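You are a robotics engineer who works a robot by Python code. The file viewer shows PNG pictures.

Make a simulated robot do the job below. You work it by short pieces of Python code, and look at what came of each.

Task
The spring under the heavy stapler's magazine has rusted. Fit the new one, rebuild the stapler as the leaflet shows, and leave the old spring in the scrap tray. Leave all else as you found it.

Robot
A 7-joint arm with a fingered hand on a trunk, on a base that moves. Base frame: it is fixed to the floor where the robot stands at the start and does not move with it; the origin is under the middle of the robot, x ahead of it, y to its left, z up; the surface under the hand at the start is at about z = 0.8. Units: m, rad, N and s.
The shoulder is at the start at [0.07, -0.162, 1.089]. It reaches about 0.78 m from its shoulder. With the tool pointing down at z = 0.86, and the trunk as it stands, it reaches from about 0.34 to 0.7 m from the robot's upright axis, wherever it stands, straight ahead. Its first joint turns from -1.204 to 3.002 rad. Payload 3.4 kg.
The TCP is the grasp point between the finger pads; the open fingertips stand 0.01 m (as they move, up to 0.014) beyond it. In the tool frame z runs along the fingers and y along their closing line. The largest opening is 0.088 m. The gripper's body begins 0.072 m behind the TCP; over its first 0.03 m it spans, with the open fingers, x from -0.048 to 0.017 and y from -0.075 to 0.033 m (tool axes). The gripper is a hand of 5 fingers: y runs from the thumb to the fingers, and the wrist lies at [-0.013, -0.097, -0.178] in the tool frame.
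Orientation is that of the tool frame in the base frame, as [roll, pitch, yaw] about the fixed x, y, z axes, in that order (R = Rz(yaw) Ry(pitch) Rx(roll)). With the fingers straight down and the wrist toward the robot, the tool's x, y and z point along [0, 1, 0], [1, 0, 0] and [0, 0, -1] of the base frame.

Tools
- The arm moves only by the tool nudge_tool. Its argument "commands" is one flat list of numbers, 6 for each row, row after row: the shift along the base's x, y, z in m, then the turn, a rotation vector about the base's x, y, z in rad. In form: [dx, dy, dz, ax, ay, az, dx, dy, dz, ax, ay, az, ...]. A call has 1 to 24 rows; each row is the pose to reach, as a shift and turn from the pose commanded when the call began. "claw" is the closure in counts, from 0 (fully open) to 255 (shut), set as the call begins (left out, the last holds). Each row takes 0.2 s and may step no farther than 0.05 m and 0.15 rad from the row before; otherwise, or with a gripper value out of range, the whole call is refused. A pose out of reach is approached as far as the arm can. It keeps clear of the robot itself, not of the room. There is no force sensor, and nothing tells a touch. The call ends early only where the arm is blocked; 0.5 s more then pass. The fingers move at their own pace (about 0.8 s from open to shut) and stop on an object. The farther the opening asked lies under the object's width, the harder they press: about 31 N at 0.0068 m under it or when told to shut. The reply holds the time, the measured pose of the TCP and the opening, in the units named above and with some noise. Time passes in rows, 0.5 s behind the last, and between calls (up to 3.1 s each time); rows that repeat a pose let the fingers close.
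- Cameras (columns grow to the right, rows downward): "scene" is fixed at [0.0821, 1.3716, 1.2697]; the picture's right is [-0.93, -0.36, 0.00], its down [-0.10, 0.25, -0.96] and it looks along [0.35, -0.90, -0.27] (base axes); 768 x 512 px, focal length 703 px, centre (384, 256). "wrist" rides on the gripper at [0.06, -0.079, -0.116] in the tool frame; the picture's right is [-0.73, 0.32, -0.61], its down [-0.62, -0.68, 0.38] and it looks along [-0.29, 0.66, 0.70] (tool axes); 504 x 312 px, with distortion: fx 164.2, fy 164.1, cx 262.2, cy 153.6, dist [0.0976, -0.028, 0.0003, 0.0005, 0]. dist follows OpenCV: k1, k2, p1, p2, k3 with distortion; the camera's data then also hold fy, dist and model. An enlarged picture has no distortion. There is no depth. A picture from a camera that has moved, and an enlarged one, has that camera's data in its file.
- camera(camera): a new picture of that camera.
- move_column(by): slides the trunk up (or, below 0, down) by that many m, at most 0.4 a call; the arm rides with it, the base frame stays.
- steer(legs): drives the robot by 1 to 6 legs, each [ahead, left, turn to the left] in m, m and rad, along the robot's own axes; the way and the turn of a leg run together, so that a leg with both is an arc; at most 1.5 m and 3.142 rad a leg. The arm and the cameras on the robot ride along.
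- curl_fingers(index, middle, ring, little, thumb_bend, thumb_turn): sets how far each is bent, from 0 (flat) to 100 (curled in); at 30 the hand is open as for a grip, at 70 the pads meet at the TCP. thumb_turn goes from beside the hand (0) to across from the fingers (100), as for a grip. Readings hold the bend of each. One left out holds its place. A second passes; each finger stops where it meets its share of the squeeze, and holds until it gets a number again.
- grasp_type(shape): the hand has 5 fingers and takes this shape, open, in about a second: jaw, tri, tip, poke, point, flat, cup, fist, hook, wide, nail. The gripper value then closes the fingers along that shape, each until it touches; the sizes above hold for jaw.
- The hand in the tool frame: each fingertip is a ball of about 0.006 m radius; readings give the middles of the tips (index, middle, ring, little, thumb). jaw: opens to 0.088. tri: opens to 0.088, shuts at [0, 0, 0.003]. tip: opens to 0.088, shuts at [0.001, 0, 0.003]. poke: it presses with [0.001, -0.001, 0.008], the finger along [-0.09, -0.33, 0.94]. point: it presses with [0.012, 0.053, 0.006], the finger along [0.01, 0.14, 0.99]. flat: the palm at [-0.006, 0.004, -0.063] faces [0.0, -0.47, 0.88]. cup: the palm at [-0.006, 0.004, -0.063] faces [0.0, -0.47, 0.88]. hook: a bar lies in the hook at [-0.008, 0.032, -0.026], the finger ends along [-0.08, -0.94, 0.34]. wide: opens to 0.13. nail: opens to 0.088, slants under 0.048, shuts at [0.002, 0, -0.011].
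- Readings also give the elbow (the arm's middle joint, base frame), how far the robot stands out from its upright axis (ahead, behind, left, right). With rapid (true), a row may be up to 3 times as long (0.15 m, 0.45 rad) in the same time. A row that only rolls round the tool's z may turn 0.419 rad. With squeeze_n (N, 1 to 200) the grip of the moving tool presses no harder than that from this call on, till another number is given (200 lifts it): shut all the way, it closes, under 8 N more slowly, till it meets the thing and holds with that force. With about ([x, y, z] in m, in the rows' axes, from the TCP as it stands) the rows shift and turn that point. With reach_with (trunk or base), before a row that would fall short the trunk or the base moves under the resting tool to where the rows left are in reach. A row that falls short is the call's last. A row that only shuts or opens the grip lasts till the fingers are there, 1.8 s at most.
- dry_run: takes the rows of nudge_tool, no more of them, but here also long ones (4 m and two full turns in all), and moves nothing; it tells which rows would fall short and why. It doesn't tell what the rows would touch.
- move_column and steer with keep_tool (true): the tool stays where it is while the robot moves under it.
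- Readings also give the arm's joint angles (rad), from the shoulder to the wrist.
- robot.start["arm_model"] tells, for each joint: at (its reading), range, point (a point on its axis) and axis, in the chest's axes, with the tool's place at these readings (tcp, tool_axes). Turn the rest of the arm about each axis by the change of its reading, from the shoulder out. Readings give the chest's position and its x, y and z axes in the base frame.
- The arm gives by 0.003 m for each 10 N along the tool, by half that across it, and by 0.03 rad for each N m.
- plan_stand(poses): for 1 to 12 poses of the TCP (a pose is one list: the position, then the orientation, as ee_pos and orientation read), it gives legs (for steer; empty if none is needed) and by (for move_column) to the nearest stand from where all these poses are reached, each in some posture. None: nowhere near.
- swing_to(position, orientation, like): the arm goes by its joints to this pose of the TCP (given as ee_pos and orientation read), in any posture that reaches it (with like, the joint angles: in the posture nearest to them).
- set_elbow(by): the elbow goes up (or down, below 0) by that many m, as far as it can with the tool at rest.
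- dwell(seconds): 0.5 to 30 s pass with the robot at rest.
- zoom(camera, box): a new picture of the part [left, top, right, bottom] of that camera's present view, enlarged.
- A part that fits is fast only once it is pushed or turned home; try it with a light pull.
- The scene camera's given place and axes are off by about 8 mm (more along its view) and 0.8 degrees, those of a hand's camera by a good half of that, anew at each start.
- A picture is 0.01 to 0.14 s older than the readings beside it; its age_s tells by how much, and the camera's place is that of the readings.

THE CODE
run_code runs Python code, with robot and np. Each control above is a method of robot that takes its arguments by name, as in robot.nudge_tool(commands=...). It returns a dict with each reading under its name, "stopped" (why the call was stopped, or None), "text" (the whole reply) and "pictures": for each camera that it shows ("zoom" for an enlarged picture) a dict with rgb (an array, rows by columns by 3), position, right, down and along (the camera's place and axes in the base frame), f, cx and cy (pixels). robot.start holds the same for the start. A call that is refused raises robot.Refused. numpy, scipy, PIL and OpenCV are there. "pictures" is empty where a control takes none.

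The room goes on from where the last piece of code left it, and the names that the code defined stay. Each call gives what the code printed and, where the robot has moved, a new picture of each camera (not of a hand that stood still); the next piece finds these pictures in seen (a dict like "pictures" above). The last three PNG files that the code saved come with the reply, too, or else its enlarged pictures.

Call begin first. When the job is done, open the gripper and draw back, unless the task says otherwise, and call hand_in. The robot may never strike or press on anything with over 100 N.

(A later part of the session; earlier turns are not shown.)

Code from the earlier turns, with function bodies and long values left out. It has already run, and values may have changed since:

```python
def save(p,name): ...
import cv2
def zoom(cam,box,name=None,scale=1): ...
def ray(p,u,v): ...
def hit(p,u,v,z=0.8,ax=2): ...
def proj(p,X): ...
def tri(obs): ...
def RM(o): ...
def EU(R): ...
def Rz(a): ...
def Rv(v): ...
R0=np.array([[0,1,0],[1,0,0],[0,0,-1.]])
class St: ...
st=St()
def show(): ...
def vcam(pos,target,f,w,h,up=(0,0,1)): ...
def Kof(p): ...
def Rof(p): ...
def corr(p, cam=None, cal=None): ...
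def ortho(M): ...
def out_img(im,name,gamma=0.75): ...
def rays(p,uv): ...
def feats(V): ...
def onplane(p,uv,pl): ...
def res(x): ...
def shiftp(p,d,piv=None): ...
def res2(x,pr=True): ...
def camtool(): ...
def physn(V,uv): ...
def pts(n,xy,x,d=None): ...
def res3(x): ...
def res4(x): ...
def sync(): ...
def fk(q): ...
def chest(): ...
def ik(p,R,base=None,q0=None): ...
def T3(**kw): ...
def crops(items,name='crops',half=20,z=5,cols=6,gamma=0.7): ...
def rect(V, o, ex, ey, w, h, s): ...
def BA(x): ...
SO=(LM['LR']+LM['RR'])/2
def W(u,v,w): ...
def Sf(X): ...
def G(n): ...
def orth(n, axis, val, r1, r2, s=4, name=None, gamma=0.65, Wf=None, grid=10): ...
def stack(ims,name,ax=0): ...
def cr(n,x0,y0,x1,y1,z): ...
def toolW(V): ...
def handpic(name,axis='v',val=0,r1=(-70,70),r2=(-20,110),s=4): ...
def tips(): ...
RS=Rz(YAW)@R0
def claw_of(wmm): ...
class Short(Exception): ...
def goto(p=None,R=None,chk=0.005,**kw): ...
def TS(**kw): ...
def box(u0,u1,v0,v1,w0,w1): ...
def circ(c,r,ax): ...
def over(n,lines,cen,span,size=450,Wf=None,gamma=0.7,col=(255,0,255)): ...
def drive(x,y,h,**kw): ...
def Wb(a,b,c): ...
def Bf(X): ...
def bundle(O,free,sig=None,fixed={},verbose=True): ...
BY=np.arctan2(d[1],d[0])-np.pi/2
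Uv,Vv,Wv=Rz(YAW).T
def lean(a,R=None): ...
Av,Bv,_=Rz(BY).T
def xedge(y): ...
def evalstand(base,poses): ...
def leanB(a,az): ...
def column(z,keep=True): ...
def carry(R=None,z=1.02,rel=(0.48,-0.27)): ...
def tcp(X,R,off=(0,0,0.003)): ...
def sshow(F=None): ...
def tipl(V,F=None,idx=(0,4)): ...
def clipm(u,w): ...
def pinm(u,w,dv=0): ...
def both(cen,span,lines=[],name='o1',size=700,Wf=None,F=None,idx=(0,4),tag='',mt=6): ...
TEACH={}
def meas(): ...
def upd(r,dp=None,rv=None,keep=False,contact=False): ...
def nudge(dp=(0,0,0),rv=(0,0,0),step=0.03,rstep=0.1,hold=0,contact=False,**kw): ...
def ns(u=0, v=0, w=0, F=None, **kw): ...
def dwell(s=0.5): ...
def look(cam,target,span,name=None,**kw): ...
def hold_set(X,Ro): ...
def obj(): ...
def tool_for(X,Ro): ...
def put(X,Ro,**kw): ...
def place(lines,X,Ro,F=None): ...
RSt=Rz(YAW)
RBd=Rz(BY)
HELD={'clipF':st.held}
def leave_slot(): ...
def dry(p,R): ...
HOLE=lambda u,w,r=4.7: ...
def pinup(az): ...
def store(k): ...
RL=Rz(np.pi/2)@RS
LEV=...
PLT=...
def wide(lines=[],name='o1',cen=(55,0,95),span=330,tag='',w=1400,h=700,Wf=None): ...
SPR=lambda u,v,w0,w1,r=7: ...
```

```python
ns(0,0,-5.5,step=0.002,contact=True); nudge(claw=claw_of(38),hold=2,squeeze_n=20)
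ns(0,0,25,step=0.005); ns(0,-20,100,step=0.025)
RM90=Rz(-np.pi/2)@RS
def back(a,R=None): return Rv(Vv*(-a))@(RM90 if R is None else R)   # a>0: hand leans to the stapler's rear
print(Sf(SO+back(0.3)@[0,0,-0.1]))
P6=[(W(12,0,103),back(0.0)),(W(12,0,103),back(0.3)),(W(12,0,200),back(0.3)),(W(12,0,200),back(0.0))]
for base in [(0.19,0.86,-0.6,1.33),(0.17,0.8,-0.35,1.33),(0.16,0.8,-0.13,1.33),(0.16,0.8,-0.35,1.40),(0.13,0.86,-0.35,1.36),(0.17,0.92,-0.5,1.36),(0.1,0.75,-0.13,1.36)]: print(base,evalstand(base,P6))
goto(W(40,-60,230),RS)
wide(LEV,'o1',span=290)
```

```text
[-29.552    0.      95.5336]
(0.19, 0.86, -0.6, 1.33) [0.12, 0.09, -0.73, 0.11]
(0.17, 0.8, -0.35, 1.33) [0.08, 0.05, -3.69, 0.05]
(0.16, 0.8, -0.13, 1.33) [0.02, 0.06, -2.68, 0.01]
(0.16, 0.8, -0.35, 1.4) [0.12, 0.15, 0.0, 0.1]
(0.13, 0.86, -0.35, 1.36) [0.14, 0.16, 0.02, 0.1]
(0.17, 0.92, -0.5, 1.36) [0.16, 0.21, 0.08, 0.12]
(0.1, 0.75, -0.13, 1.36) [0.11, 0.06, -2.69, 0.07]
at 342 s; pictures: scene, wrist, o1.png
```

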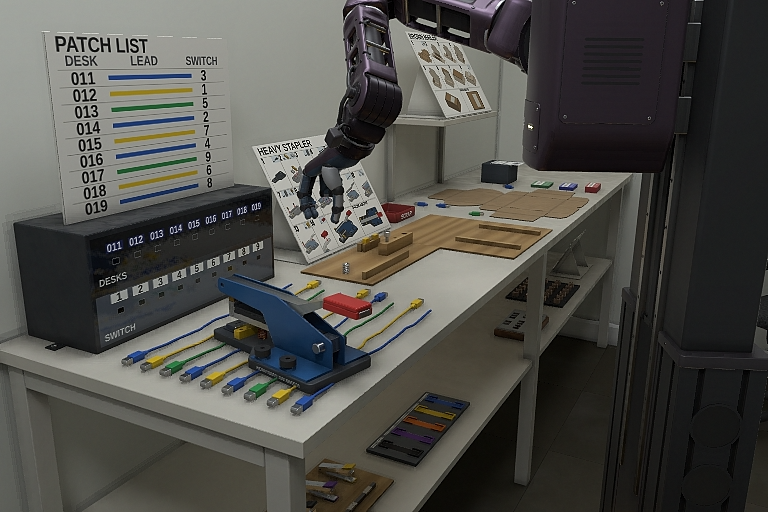

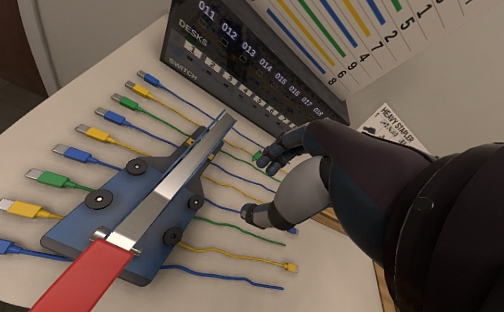

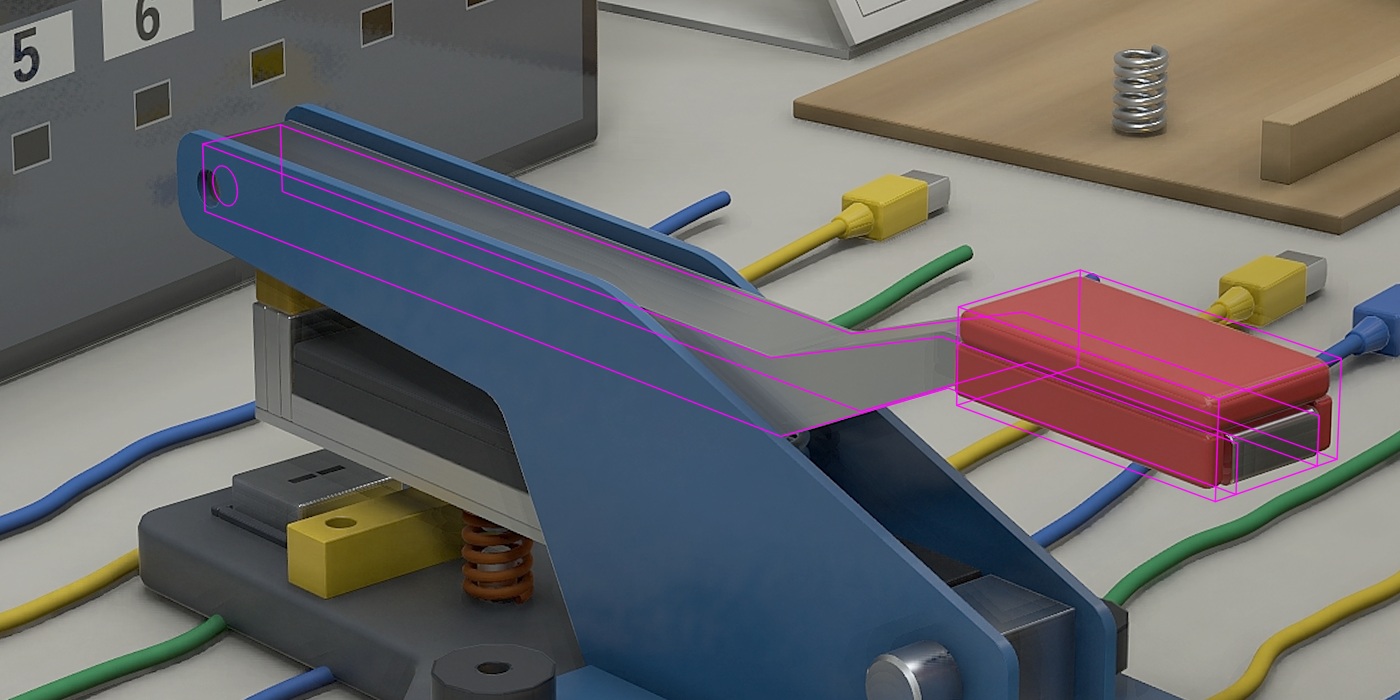

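```python
for base in [(0.22,0.95,-0.7,1.36),(0.28,0.98,-0.9,1.33),(0.38,0.98,-1.1,1.33),(0.48,0.97,-1.3,1.33),(0.55,0.96,-1.5,1.3),(0.62,0.95,-1.7,1.3)]: print(base,evalstand(base,P6))
goto([0.58,0.40,1.03],Rz(0.52)@R0)
upd(robot.grasp_type(shape='tri'),keep=True); nudge(claw=claw_of(18))
def curl(**k): return upd(robot.curl_fingers(**k),keep=True)
def alltips(): print((np.array(st.r['fingertips'])*1000).round(1).tolist(),st.r['bend'])
ims=[]
def handpic2(name,axis,val,r1=(-70,70),r2=(-20,90),s=4):
    V=look('scene',st.p+st.R@np.array([-0.01,0,-0.035]),0.17,name,w=800,h=700,maxt=2,savef=False)
    return orth(name,axis,val,r1,r2,s,Wf=toolW(V))
for rg,lt in ((92,85),(86,78),(80,70)):
    curl(ring=rg,little=lt); alltips(); ims.append(handpic2('hx','v',-28,r1=(-55,55)))
goto([0.58,0.40,1.03],Rz(-0.7)@R0)
ims2=[]
for rg,lt in ((92,85),(86,78),(80,70)):
    curl(ring=rg,little=lt); alltips(); ims2.append(handpic2('hx','u',0,r1=(-70,40)))
stack([np.hstack(ims),np.hstack(ims2)],'o1')
```

```text
(0.22, 0.95, -0.7, 1.36) [0.18, 0.22, 0.11, 0.14]
(0.28, 0.98, -0.9, 1.33) [0.18, 0.2, 0.14, 0.16]
(0.38, 0.98, -1.1, 1.33) [0.17, 0.22, 0.13, 0.16]
(0.48, 0.97, -1.3, 1.33) [0.16, 0.18, 0.14, 0.16]
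(0.55, 0.96, -1.5, 1.3) [0.17, 0.22, 0.19, 0.19]
(0.62, 0.95, -1.7, 1.3) [0.21, 0.32, 0.27, 0.22]
[[7.5, 14.5, 3.2], [-6.4, 15.2, 3.1], [-20.1, -12.9, -39.5], [-28.7, -11.3, -42.1], [0.3, -16.3, 3.1]] [62.0, 62.0, 91.0, 90.0, 62.0, 100.0]
[[7.5, 14.5, 3.2], [-6.4, 15.2, 3.1], [-20.2, -14.1, -27.9], [-30.3, -8.1, -28.1], [0.3, -16.3, 3.1]] [62.0, 62.0, 86.0, 82.0, 62.0, 100.0]
[[7.5, 14.5, 3.2], [-6.4, 15.2, 3.1], [-20.3, -10.7, -15.3], [-33.7, 3.4, -14.0], [0.3, -16.3, 3.1]] [62.0, 62.0, 80.0, 73.0, 62.0, 100.0]
[[7.5, 14.5, 3.2], [-6.4, 15.2, 3.1], [-20.0, -16.3, -36.5], [-29.7, -8.1, -21.5], [0.3, -16.3, 3.1]] [62.0, 62.0, 90.0, 79.0, 62.0, 100.0]
[[7.5, 14.5, 3.2], [-6.4, 15.2, 3.1], [-20.5, -13.4, -28.7], [-31.0, -4.8, -20.6], [0.3, -16.3, 3.1]] [62.0, 62.0, 86.0, 78.0, 62.0, 100.0]
[[7.5, 14.5, 3.2], [-6.4, 15.2, 3.1], [-20.0, -9.4, -17.4], [-36.3, 7.7, -9.5], [0.3, -16.3, 3.1]] [62.0, 62.0, 80.0, 70.0, 62.0, 100.0]
at 358 s; pictures: scene, wrist, o1.png
```

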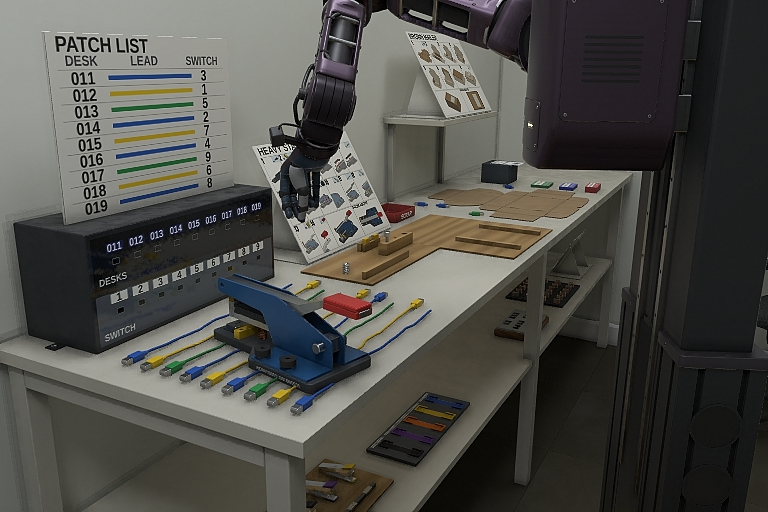

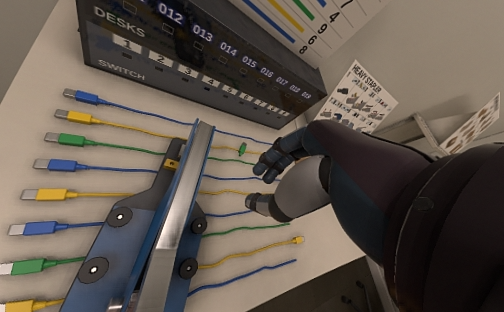

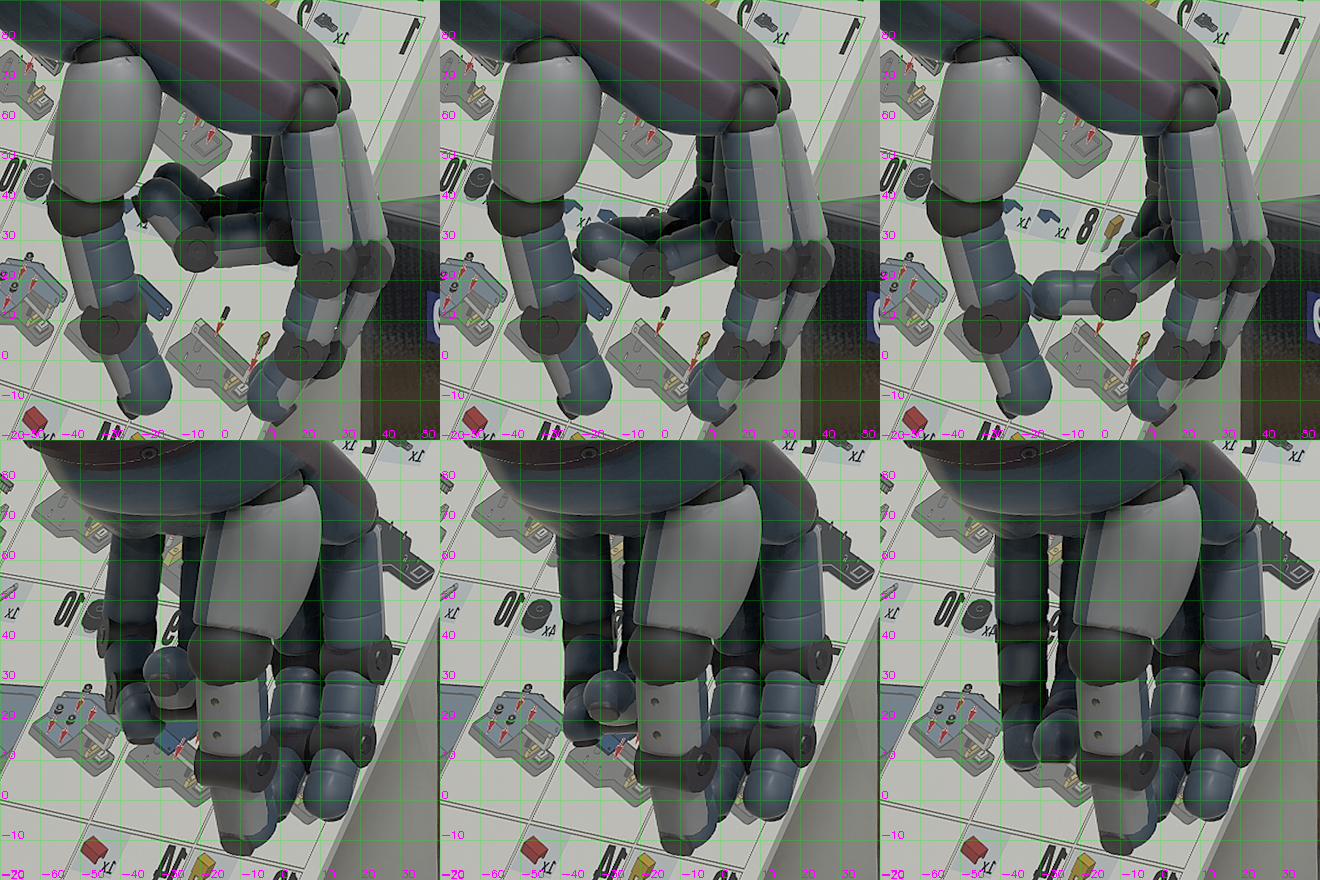

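```python
upd(robot.grasp_type(shape='tri'),keep=True); nudge(claw=claw_of(38))
carry(Rz(0.3)@R0,z=1.06,rel=(0.47,-0.22)); column(1.38)
drive(0.15,0.80,-0.25); drive(0.19,0.92,-0.6); show()
print(evalstand(None,P6))
goto(W(12,0,230),Rz(-0.7)@RS); print(dry(W(12,0,200),RM90))
goto(W(12,0,190),RM90); show()
goto(tcp(W(12,0,135),RM90),RM90,step=0.015); sshow()
both((0,0,110),130,LEV+PLT,idx=(0,1,4))
```

```text
t 369.5 p [0.4524 0.4702 1.0593] rpy [3.137, -0.001, 0.974] w 0.0378 q [ 1.681  1.031 -2.262  2.093  0.515 -0.881  1.583] base [0.1928, 0.9146, -0.602] chest z 1.3772
[0.17, 0.22, 0.08, 0.13]
every row is in reach
fingertips at the last pose, as now bent (base frame): [[0.533, 0.43, 0.996], [0.52, 0.435, 0.997], [0.518, 0.469, 1.046], [0.508, 0.473, 1.052], [0.544, 0.479, 0.998]]
t 373.2 p [0.5348 0.4545 0.9907] rpy [-3.136, 0.002, -0.348] w 0.0378 q [ 1.536  0.349 -2.262  1.349  1.23  -1.36   2.499] base [0.1928, 0.9147, -0.602] chest z 1.3606
tcp [ 11.8   1.2 137.9] idx [ 19.3 -24.3 133.8] mid [  4.4 -24.  134.6] th [ 11.4  26.3 136. ] w 37.8 q [ 1.4   0.28 -2.28  1.18  1.19 -1.28  2.5 ]
at 374 s; pictures: scene, wrist, o1.png
```

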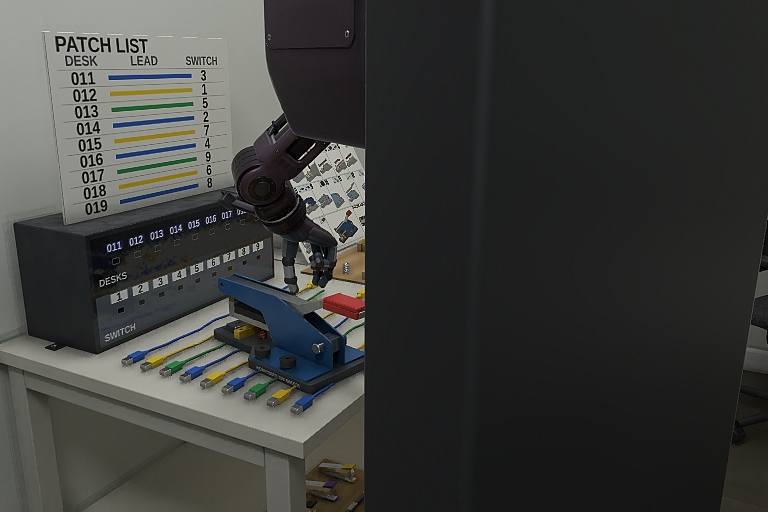

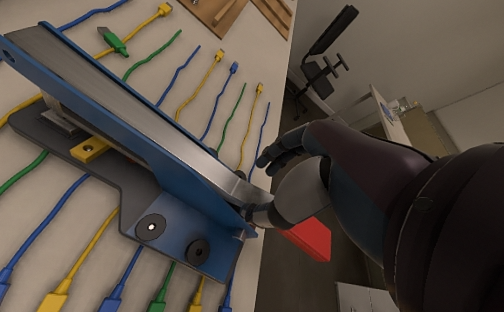

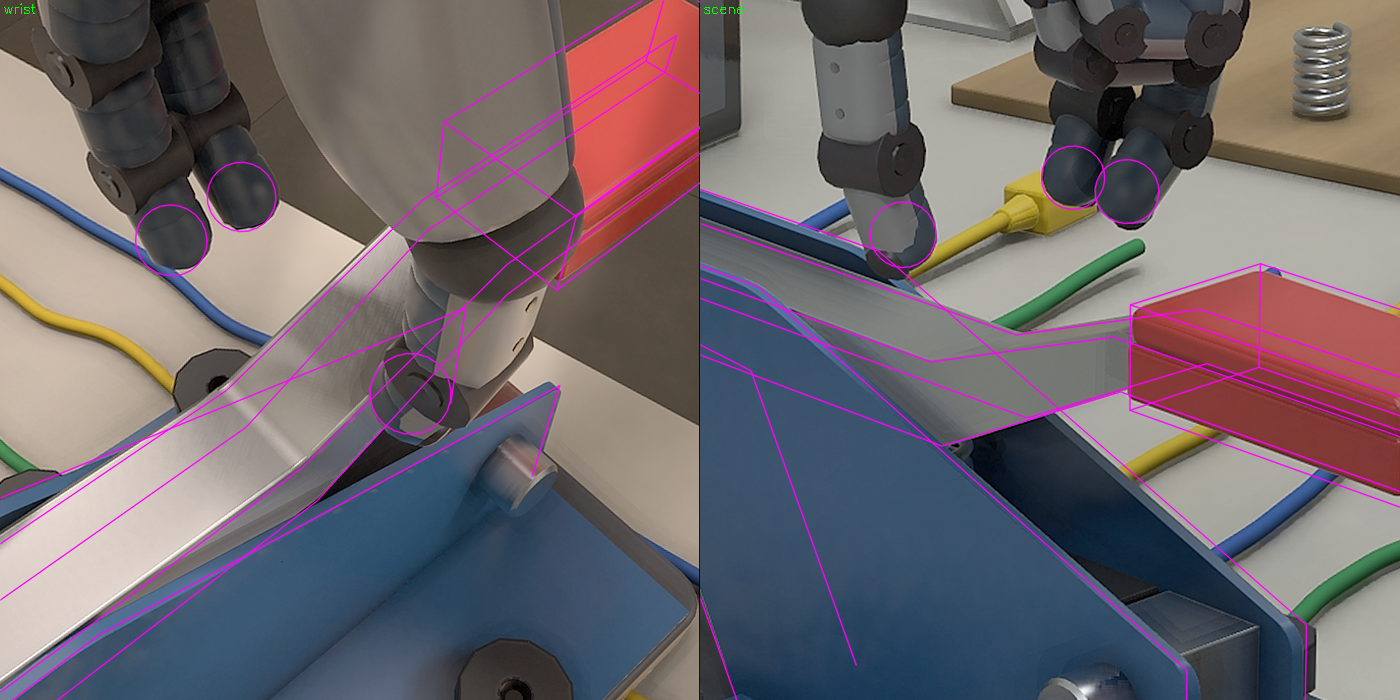

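```python
goto(tcp(W(13,0,101.5),RM90),RM90,step=0.005); sshow()
nudge(claw=255,squeeze_n=20,hold=3); sshow(); alltips()
hold_set(W(0,0,0),RSt); TEACH['lever']=(st.p.copy(),st.R.copy())
curl(ring=78,little=74); alltips(); print(st.w)
both((0,0,110),110,LEV,idx=(0,1,2,3,4))
```

```text
tcp [ 13.3  -0.2 104.1] idx [ 20.8 -25.7 100. ] mid [  5.9 -25.4 100.7] th [ 12.9  24.9 102.2] w 37.8 q [ 1.3   0.24 -2.27  1.03  1.17 -1.23  2.46]
tcp [ 13.3  -0.2 104.1] idx [ 20.2 -13.3 100.4] mid [  6.4 -13.5 101.2] th [ 13.1  17.5 102.5] w 14.2 q [ 1.3   0.24 -2.27  1.03  1.17 -1.23  2.46]
[[6.9, 13.1, 3.7], [-6.9, 13.3, 2.8], [-20.5, -5.7, -53.1], [-29.9, -8.3, -56.6], [-0.1, -17.7, 1.6]] [63.0, 64.0, 99.0, 100.0, 59.0, 100.0]
[[6.9, 13.1, 3.7], [-6.9, 13.3, 2.8], [-20.6, -7.2, -38.3], [-28.6, -6.6, -43.4], [-0.1, -17.7, 1.6]] [63.0, 64.0, 90.0, 90.0, 59.0, 100.0]
0.0156
at 379 s; pictures: scene, wrist, o1.png
```

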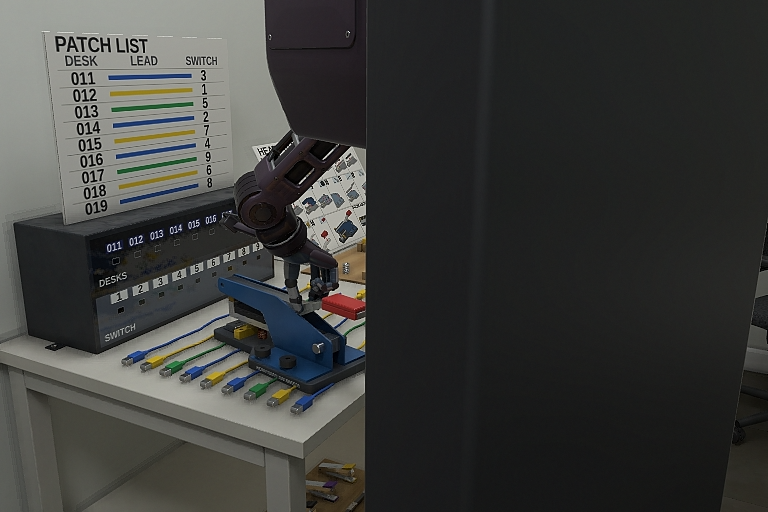

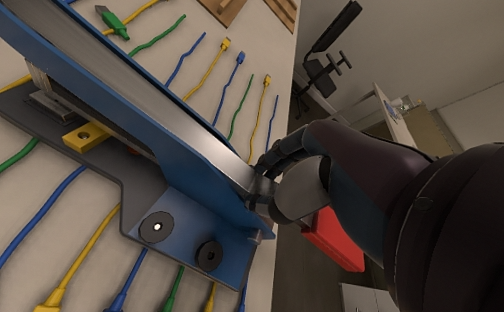

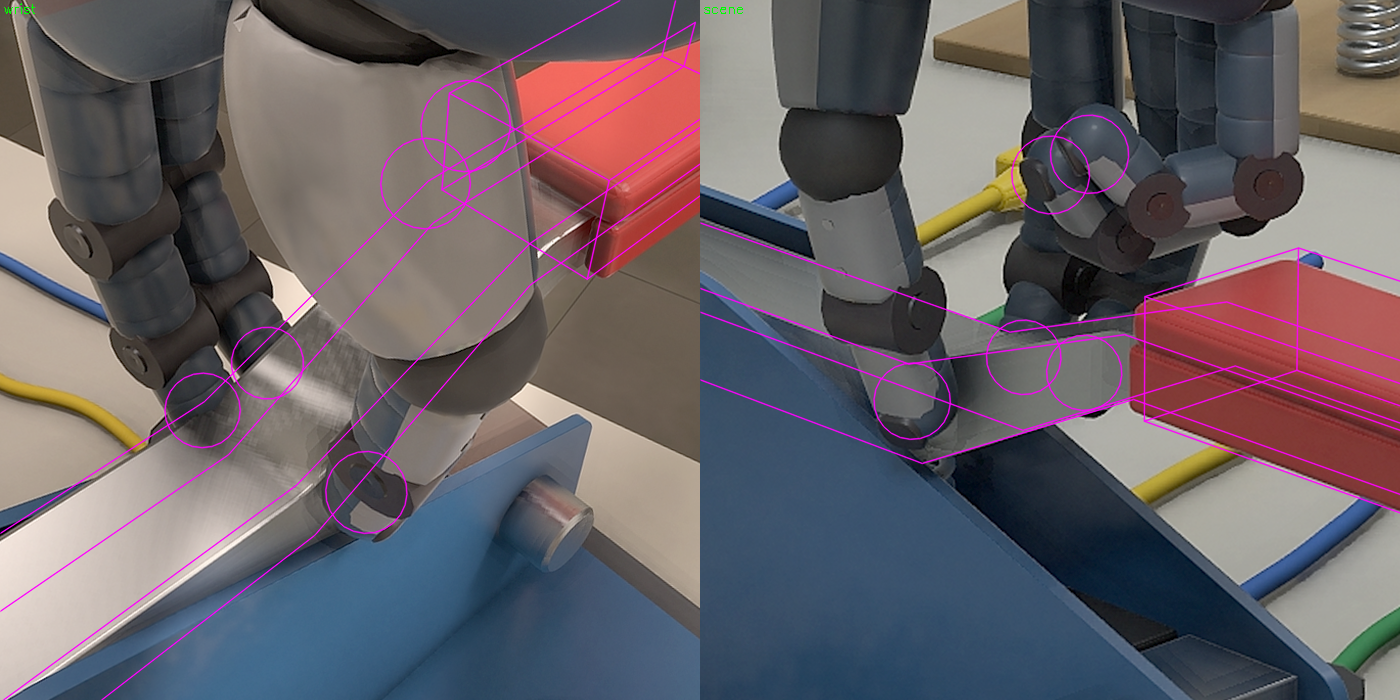

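```python
ns(0,-1.6,0,contact=True); hold_set(W(0,0,0),RSt)
curl(ring=78,little=74); alltips(); print(st.w)
dwell(1); alltips()
both((0,0,110),110,LEV,idx=(0,1,2,3,4))
```

```text
[[6.9, 13.1, 3.7], [-6.6, 12.3, 2.9], [-20.9, -8.6, -30.3], [-29.0, -7.4, -35.3], [-0.1, -17.7, 1.6]] [63.0, 64.0, 85.0, 86.0, 59.0, 100.0]
0.0155
[[6.9, 13.1, 3.7], [-8.0, 13.7, 3.1], [-21.2, -9.3, -28.1], [-28.3, -6.4, -34.3], [-0.1, -17.7, 1.6]] [63.0, 64.0, 85.0, 85.0, 59.0, 100.0]
at 382 s; pictures: scene, wrist, o1.png
```

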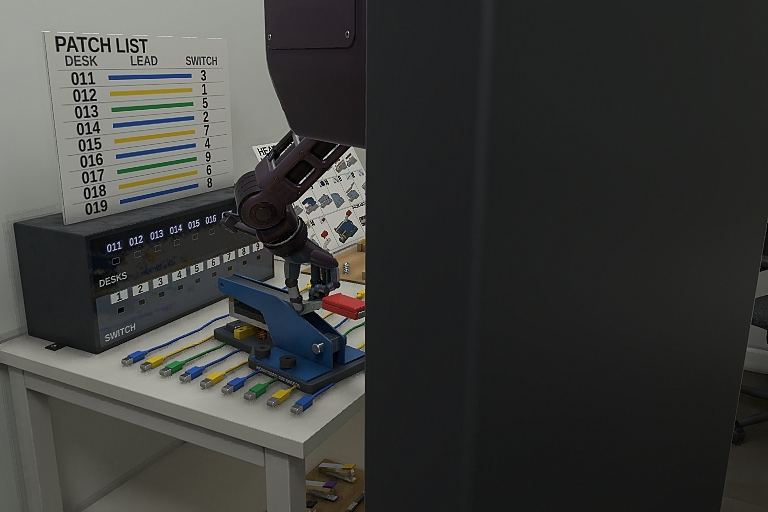

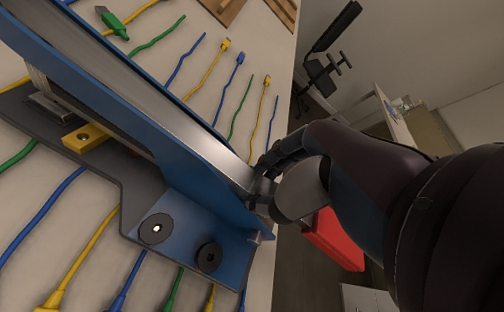

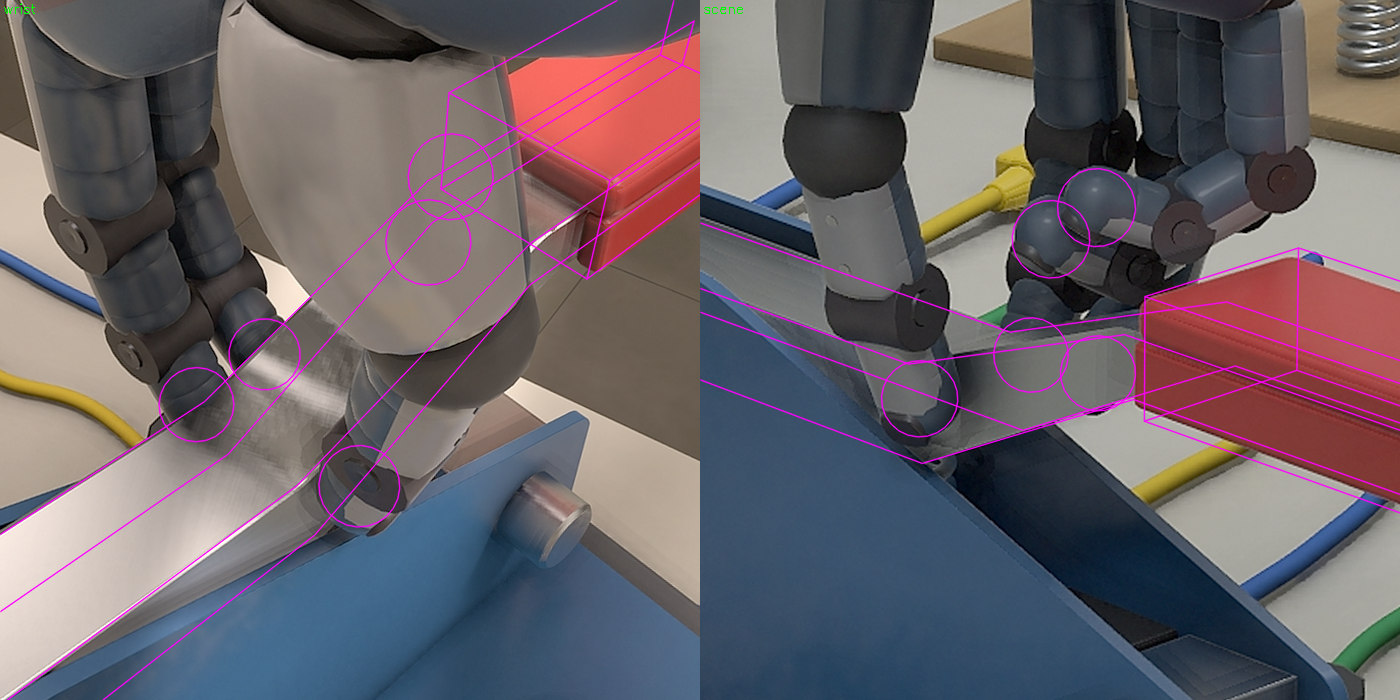

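```python
curl(ring=70,little=66); alltips(); print(st.w)
dwell(1); alltips()
both((0,0,110),110,LEV,idx=(0,1,2,3,4))
```

```text
[[6.9, 13.1, 3.7], [-7.5, 13.3, 3.4], [-21.5, -6.0, -18.6], [-31.0, -1.0, -25.2], [-0.1, -17.7, 1.6]] [63.0, 64.0, 80.0, 78.0, 60.0, 100.0]
0.0157
[[6.1, 11.8, 4.7], [-7.5, 13.3, 3.4], [-21.3, -4.4, -17.6], [-31.9, -0.6, -24.1], [-0.1, -17.7, 1.6]] [63.0, 64.0, 79.0, 78.0, 60.0, 100.0]
at 384 s; pictures: scene, wrist, o1.png
```

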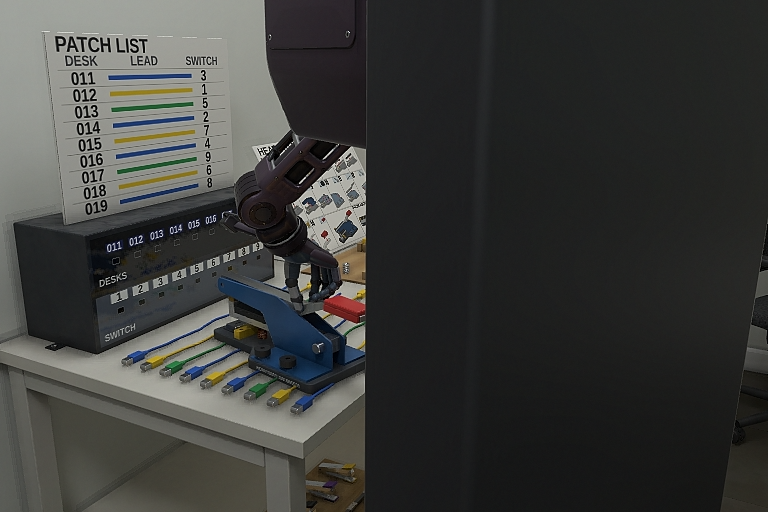

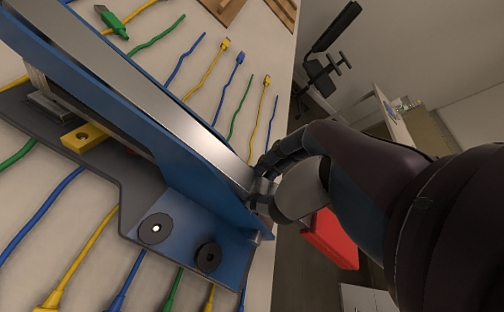

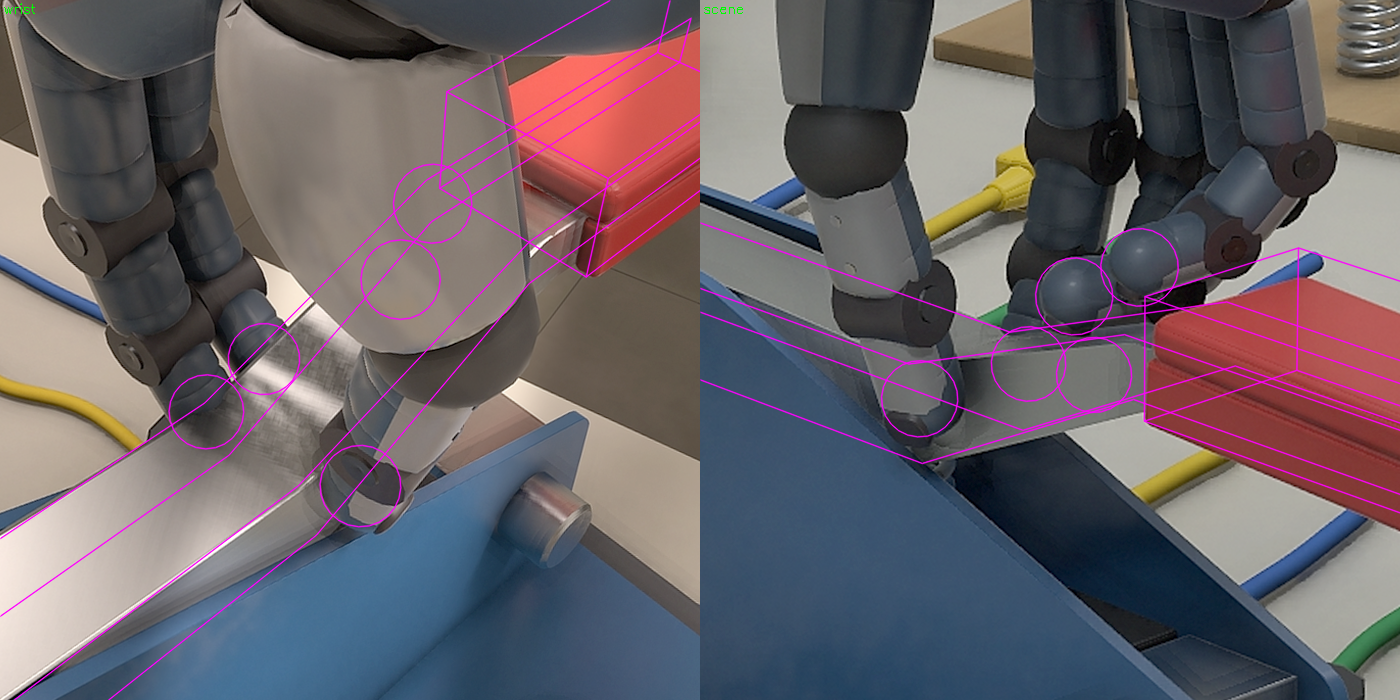

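```python
ns(0,0,6,step=0.001,contact=True); print(st.dev@RSt*1000,st.devr@RSt)
ns(0,0,9,step=0.0015,contact=True); print(st.dev@RSt*1000,st.devr@RSt); alltips()
wide(place(LEV,*obj()),'o1',span=290,cen=(65,0,105))
```

```text
[ 0.2656 -0.5269 -1.0526] [0.0002 0.0035 0.0027]
[-0.0202 -0.5894 -0.3359] [0.0004 0.0038 0.0026]
[[6.1, 11.8, 4.7], [-6.7, 12.3, 4.1], [-21.3, -4.4, -17.6], [-31.9, -0.6, -24.1], [-0.1, -17.7, 1.6]] [63.0, 64.0, 79.0, 78.0, 60.0, 100.0]
at 387 s; pictures: scene, wrist, o1.png
```

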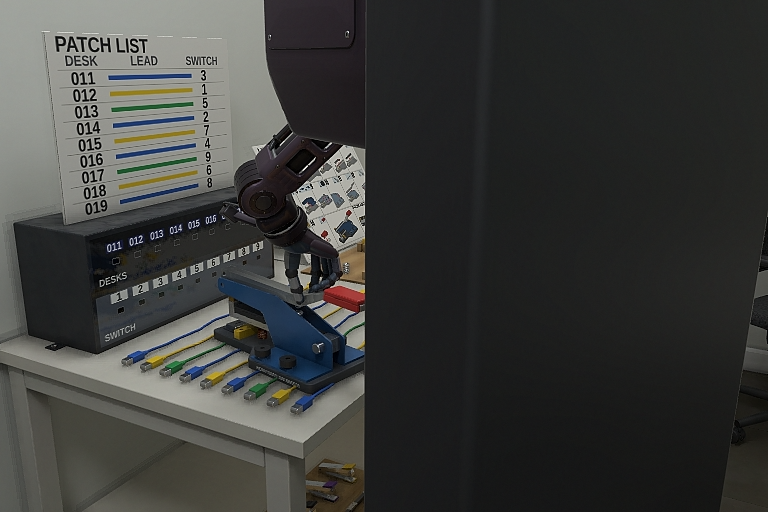

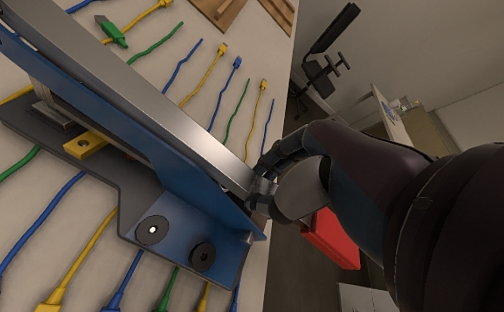

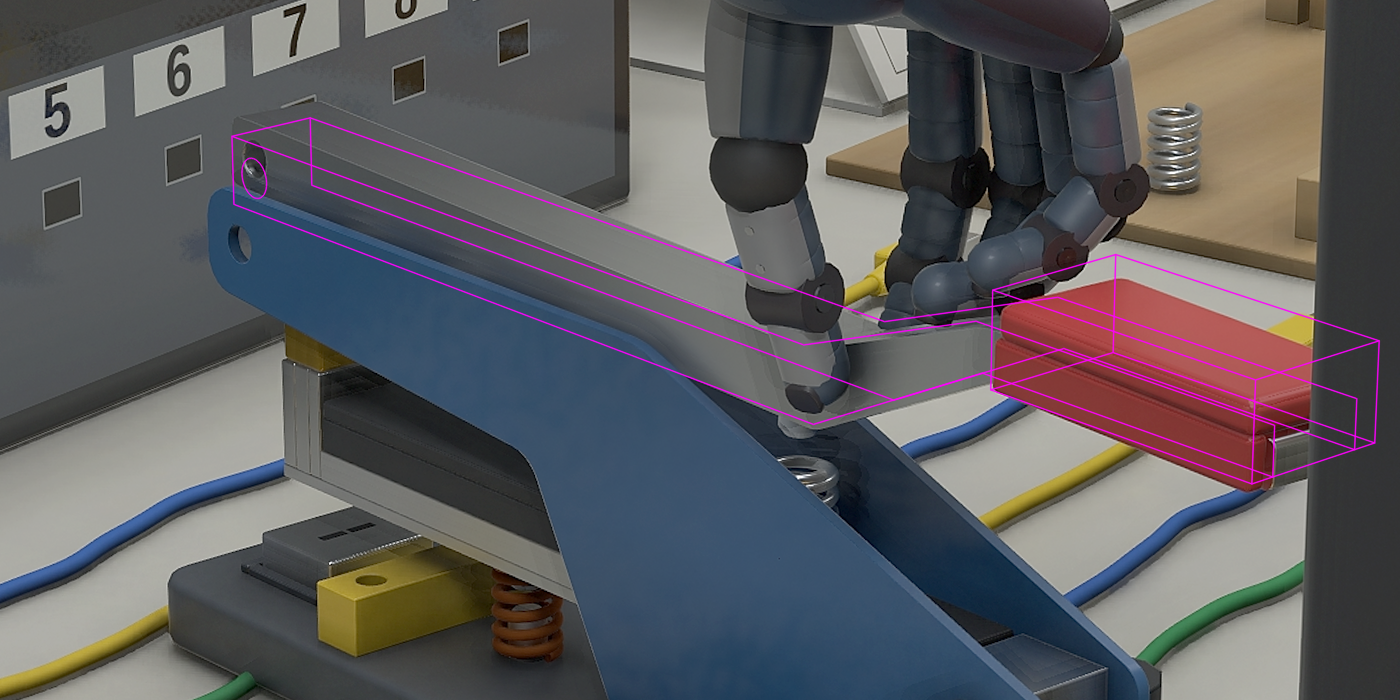

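```python
X,Ro=obj(); piv=X+Ro@np.array([0.013,0,0.101]); Rt=Rv(Vv*(-0.023)); hold_set(piv+Rt@(X-piv)-0.0006*Wv,Rt@Ro); HELD['lever']=st.held
Rrail=Rz(BY+np.pi/2)
def levpose(a,c): return Wb(a,-392,c-89),Rrail
for base in [(-0.1,-0.25,-0.13,1.25),(-0.1,-0.15,-0.13,1.25),(-0.05,-0.2,-0.13,1.3),(-0.12,-0.2,-0.13,1.2)]:
    print(base,evalstand(base,[tool_for(*levpose(-235,c)) for c in (19,180)]))
ns(0,0,30,step=0.005); ns(0,0,50,step=0.01)
wide(place(LEV,*obj()),'o1',span=330,cen=(65,0,170))
nudge([0,0,0.02],[0,0,1.32],rstep=0.06); show(); alltips()
```

```text
(-0.1, -0.25, -0.13, 1.25) [0.52, 0.35]
(-0.1, -0.15, -0.13, 1.25) [0.76, 0.5]
(-0.05, -0.2, -0.13, 1.3) [0.71, 0.4]
(-0.12, -0.2, -0.13, 1.2) [0.57, 0.38]
t 394.9 p [0.5361 0.4531 1.0188] rpy [3.138, -0.007, 0.969] w 0.0157 q [ 1.546  0.784 -2.162  1.73   0.62  -0.763  1.545] base [0.1928, 0.9147, -0.602] chest z 1.3685
[[6.1, 11.8, 4.7], [-6.7, 12.3, 4.1], [-20.4, -3.4, -17.2], [-31.9, -0.6, -24.1], [-0.1, -17.7, 1.6]] [63.0, 64.0, 79.0, 78.0, 60.0, 100.0]
at 395 s; pictures: scene, wrist, o1.png
```

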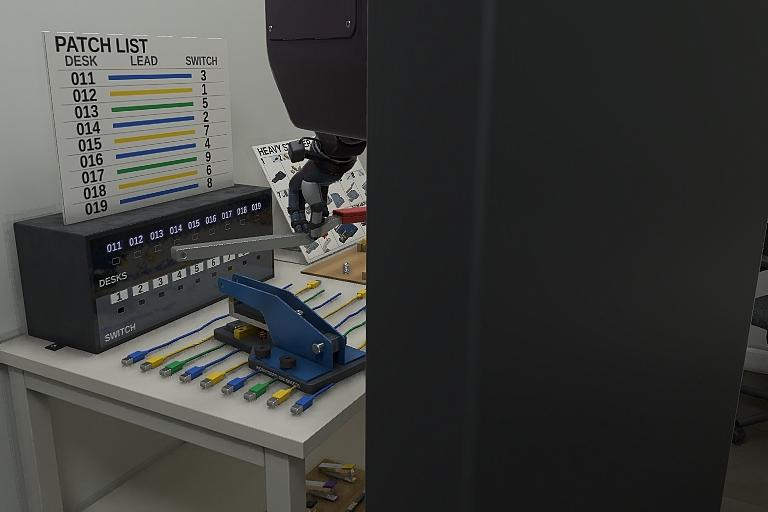

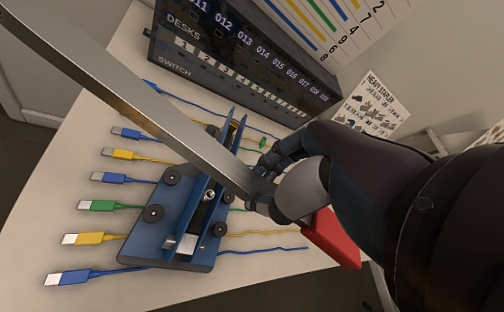

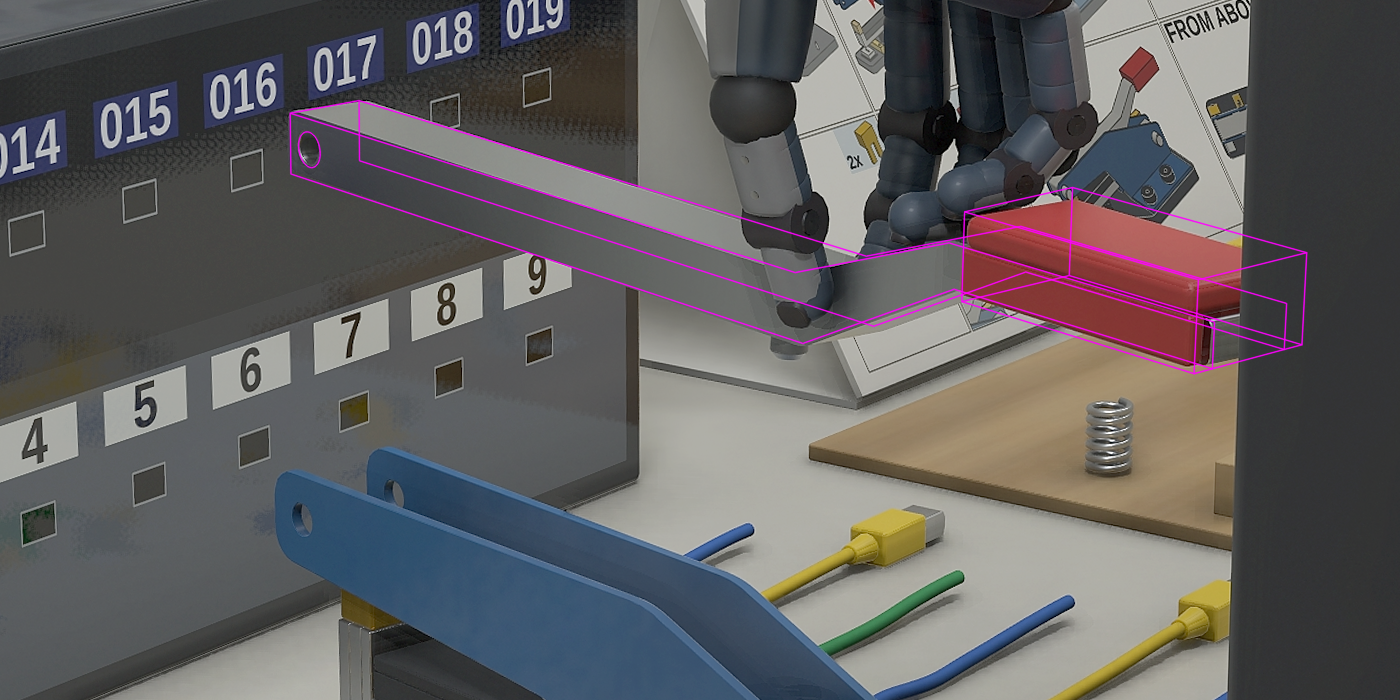

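```python
drive(0.08,0.80,-0.135); drive(-0.09,-0.15,-0.135); show()
column(1.27)
put(*levpose(-235,100),step=0.015,rstep=0.05); put(*levpose(-235,32),step=0.01); show(); alltips()
RAIL=box(-272,-98.5,-210,-199,6.5,18.7)+box(-272,-98.5,-381,-369,6.5,18.7)
LEVP=LEV+circ((31,0,89),4,'w')+circ((31,0,81),4,'w')
def wides(lines,cen,span,name='o1',Wf=None,w=1400,h=600,cams=('wrist','scene'),mt=10,up=(0,0,1)):
    Wf=Wf or W; ims=[]
    for cam in cams:
        V=look(cam,Wf(*cen),span/1000,cam+'W',w=w,h=h,maxt=mt,savef=False,up=up if cam=='wrist' else (0,0,1)); im=(255*(V['rgb']/255.)**0.7).astype(np.uint8); Vg=G(cam+'W')
        for l in lines: cv2.polylines(im,[np.round(proj(Vg,[Wf(*x) for x in l])*16).astype(np.int32)],False,(255,0,255),1,cv2.LINE_AA,4)
        ims.append(im)
    stack(ims,name)
wides(RAIL+place(LEVP,*obj(),Bf),(-235,-320,35),330,Wf=Wb,up=Av)
```

```text
t 402.3 p [ 0.4295 -0.405   1.02  ] rpy [3.138, -0.006, 1.433] w 0.0156 q [ 1.546  0.782 -2.161  1.73   0.621 -0.766  1.546] base [-0.0888, -0.1458, -0.137] chest z 1.3688
t 410.1 p [ 0.3623 -0.534   0.8481] rpy [-3.14, 0.021, 1.431] w 0.0156 q [ 1.281  1.087 -2.035  1.606  0.471 -0.497  1.351] base [-0.0888, -0.1454, -0.137] chest z 1.2613
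[[6.1, 11.8, 4.7], [-6.7, 12.3, 4.1], [-20.4, -3.4, -17.2], [-31.9, -0.6, -24.1], [-0.1, -17.7, 1.6]] [63.0, 64.0, 79.0, 78.0, 60.0, 100.0]
at 410 s; pictures: scene, wrist, o1.png
```

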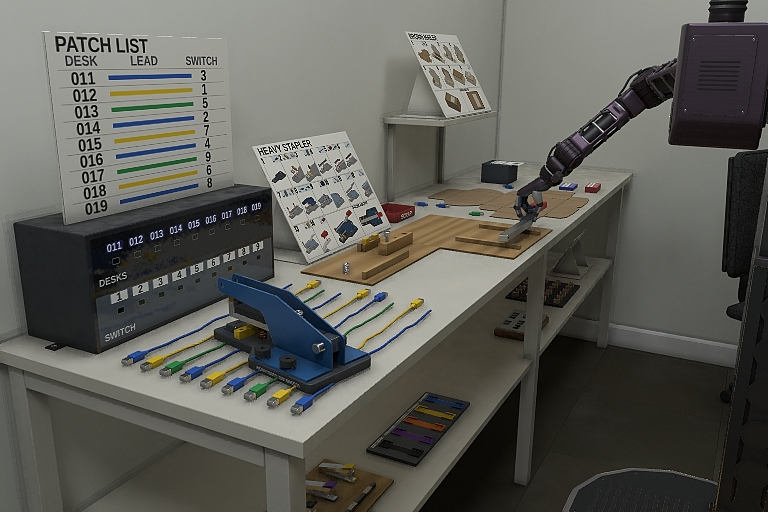

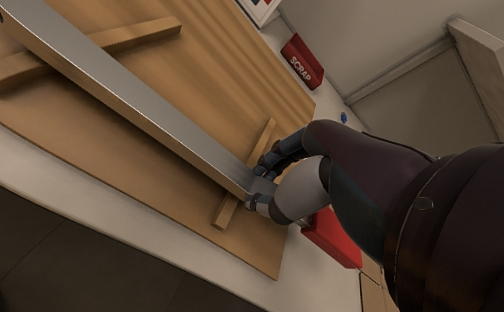

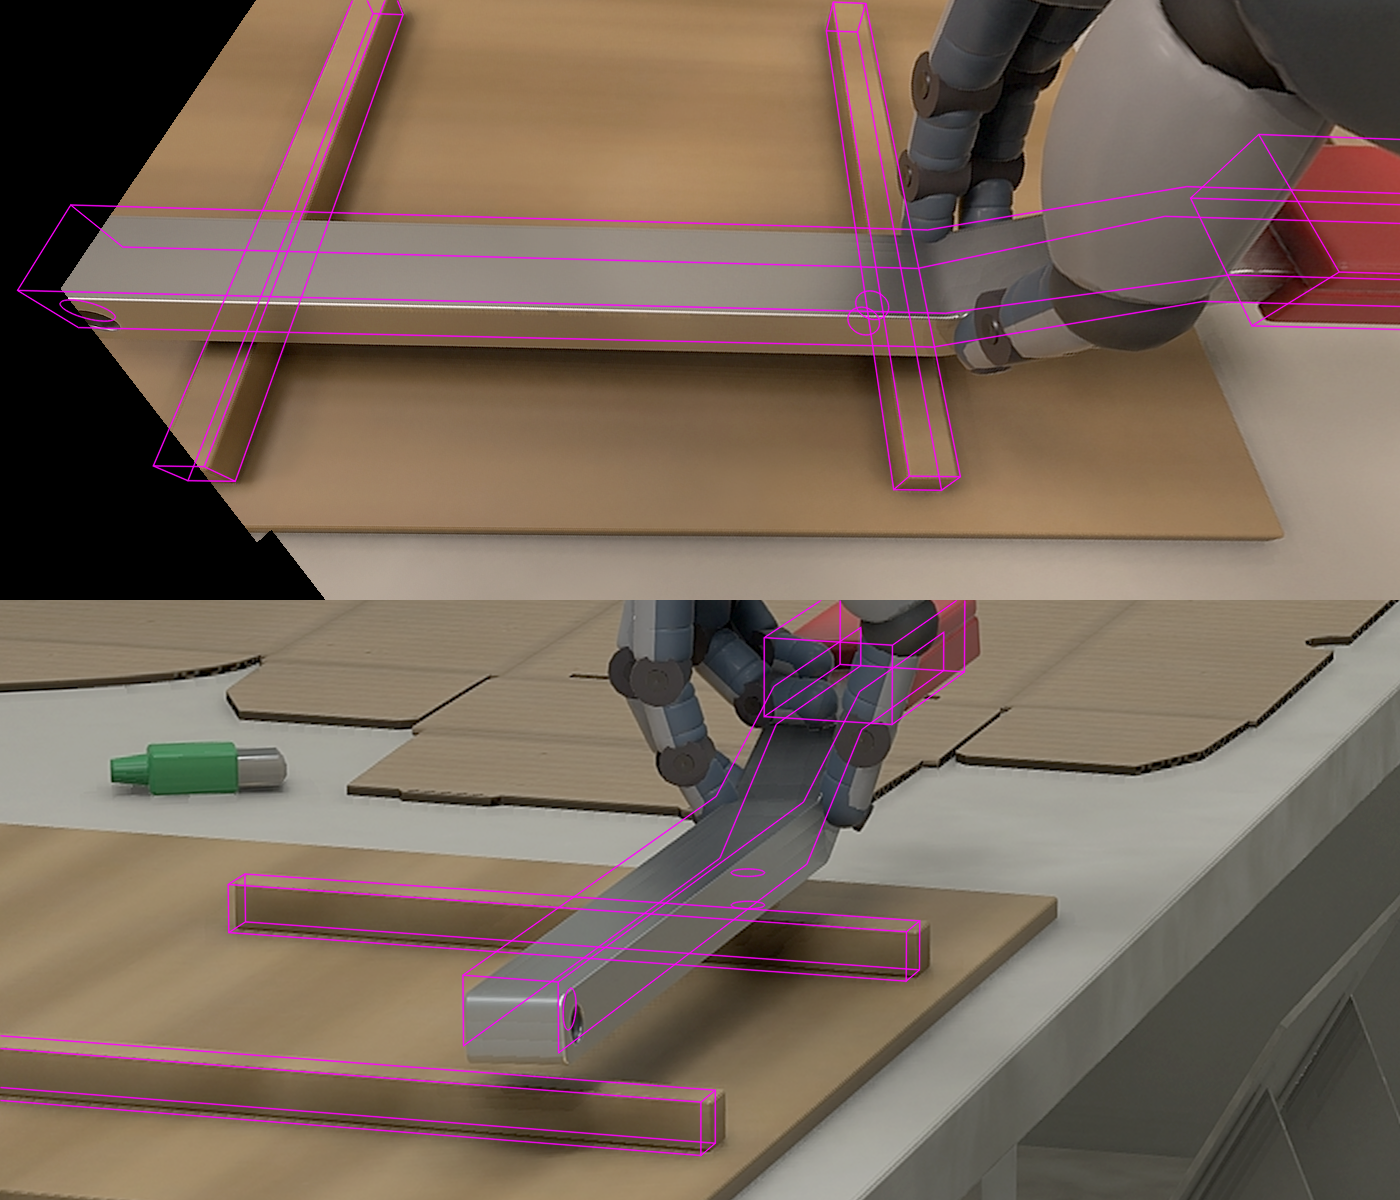

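```python
ns(0,2,-6,F=BY); ns(0,0,-4,F=BY,step=0.001,contact=True); print(st.dev@RBd*1000,st.devr@RBd)
ns(0,0,-3,F=BY,step=0.001,contact=True); print(st.dev@RBd*1000,st.devr@RBd); store('lever'); sshow(Bf)
curl(ring=92,little=92); alltips()
nudge(claw=claw_of(38),hold=2); alltips()
ns(0,0,25,F=BY,step=0.005)
wides(RAIL+place(LEVP,Wb(-235,-390,18.7-89),Rrail,Bf),(-235,-320,35),330,Wf=Wb,up=Av)
```

```text
[1.3616 0.4354 0.3854] [-0.0013 -0.0008 -0.0021]
[ 0.4025 -0.3732  1.7704] [ 0.      0.0004 -0.0029]
tcp [-232.6 -377.    35.2] idx [-220.8 -371.1   30.4] mid [-220.3 -383.8   31.3] th [-250.3 -377.2   33.7] w 15.5 q [ 1.23  1.06 -2.01  1.57  0.43 -0.49  1.38]
[[6.1, 11.8, 4.7], [-6.7, 12.3, 4.1], [-20.4, -10.4, -23.9], [-28.4, -10.1, -39.0], [-0.1, -17.7, 1.6]] [63.0, 64.0, 83.0, 88.0, 60.0, 100.0]
[[8.6, 25.1, 2.8], [-8.4, 25.1, 3.5], [-20.7, -6.9, -46.2], [-29.0, -7.1, -51.8], [-0.3, -26.3, 1.9]] [52.0, 52.0, 95.0, 96.0, 52.0, 100.0]
at 417 s; pictures: scene, wrist, o1.png
```

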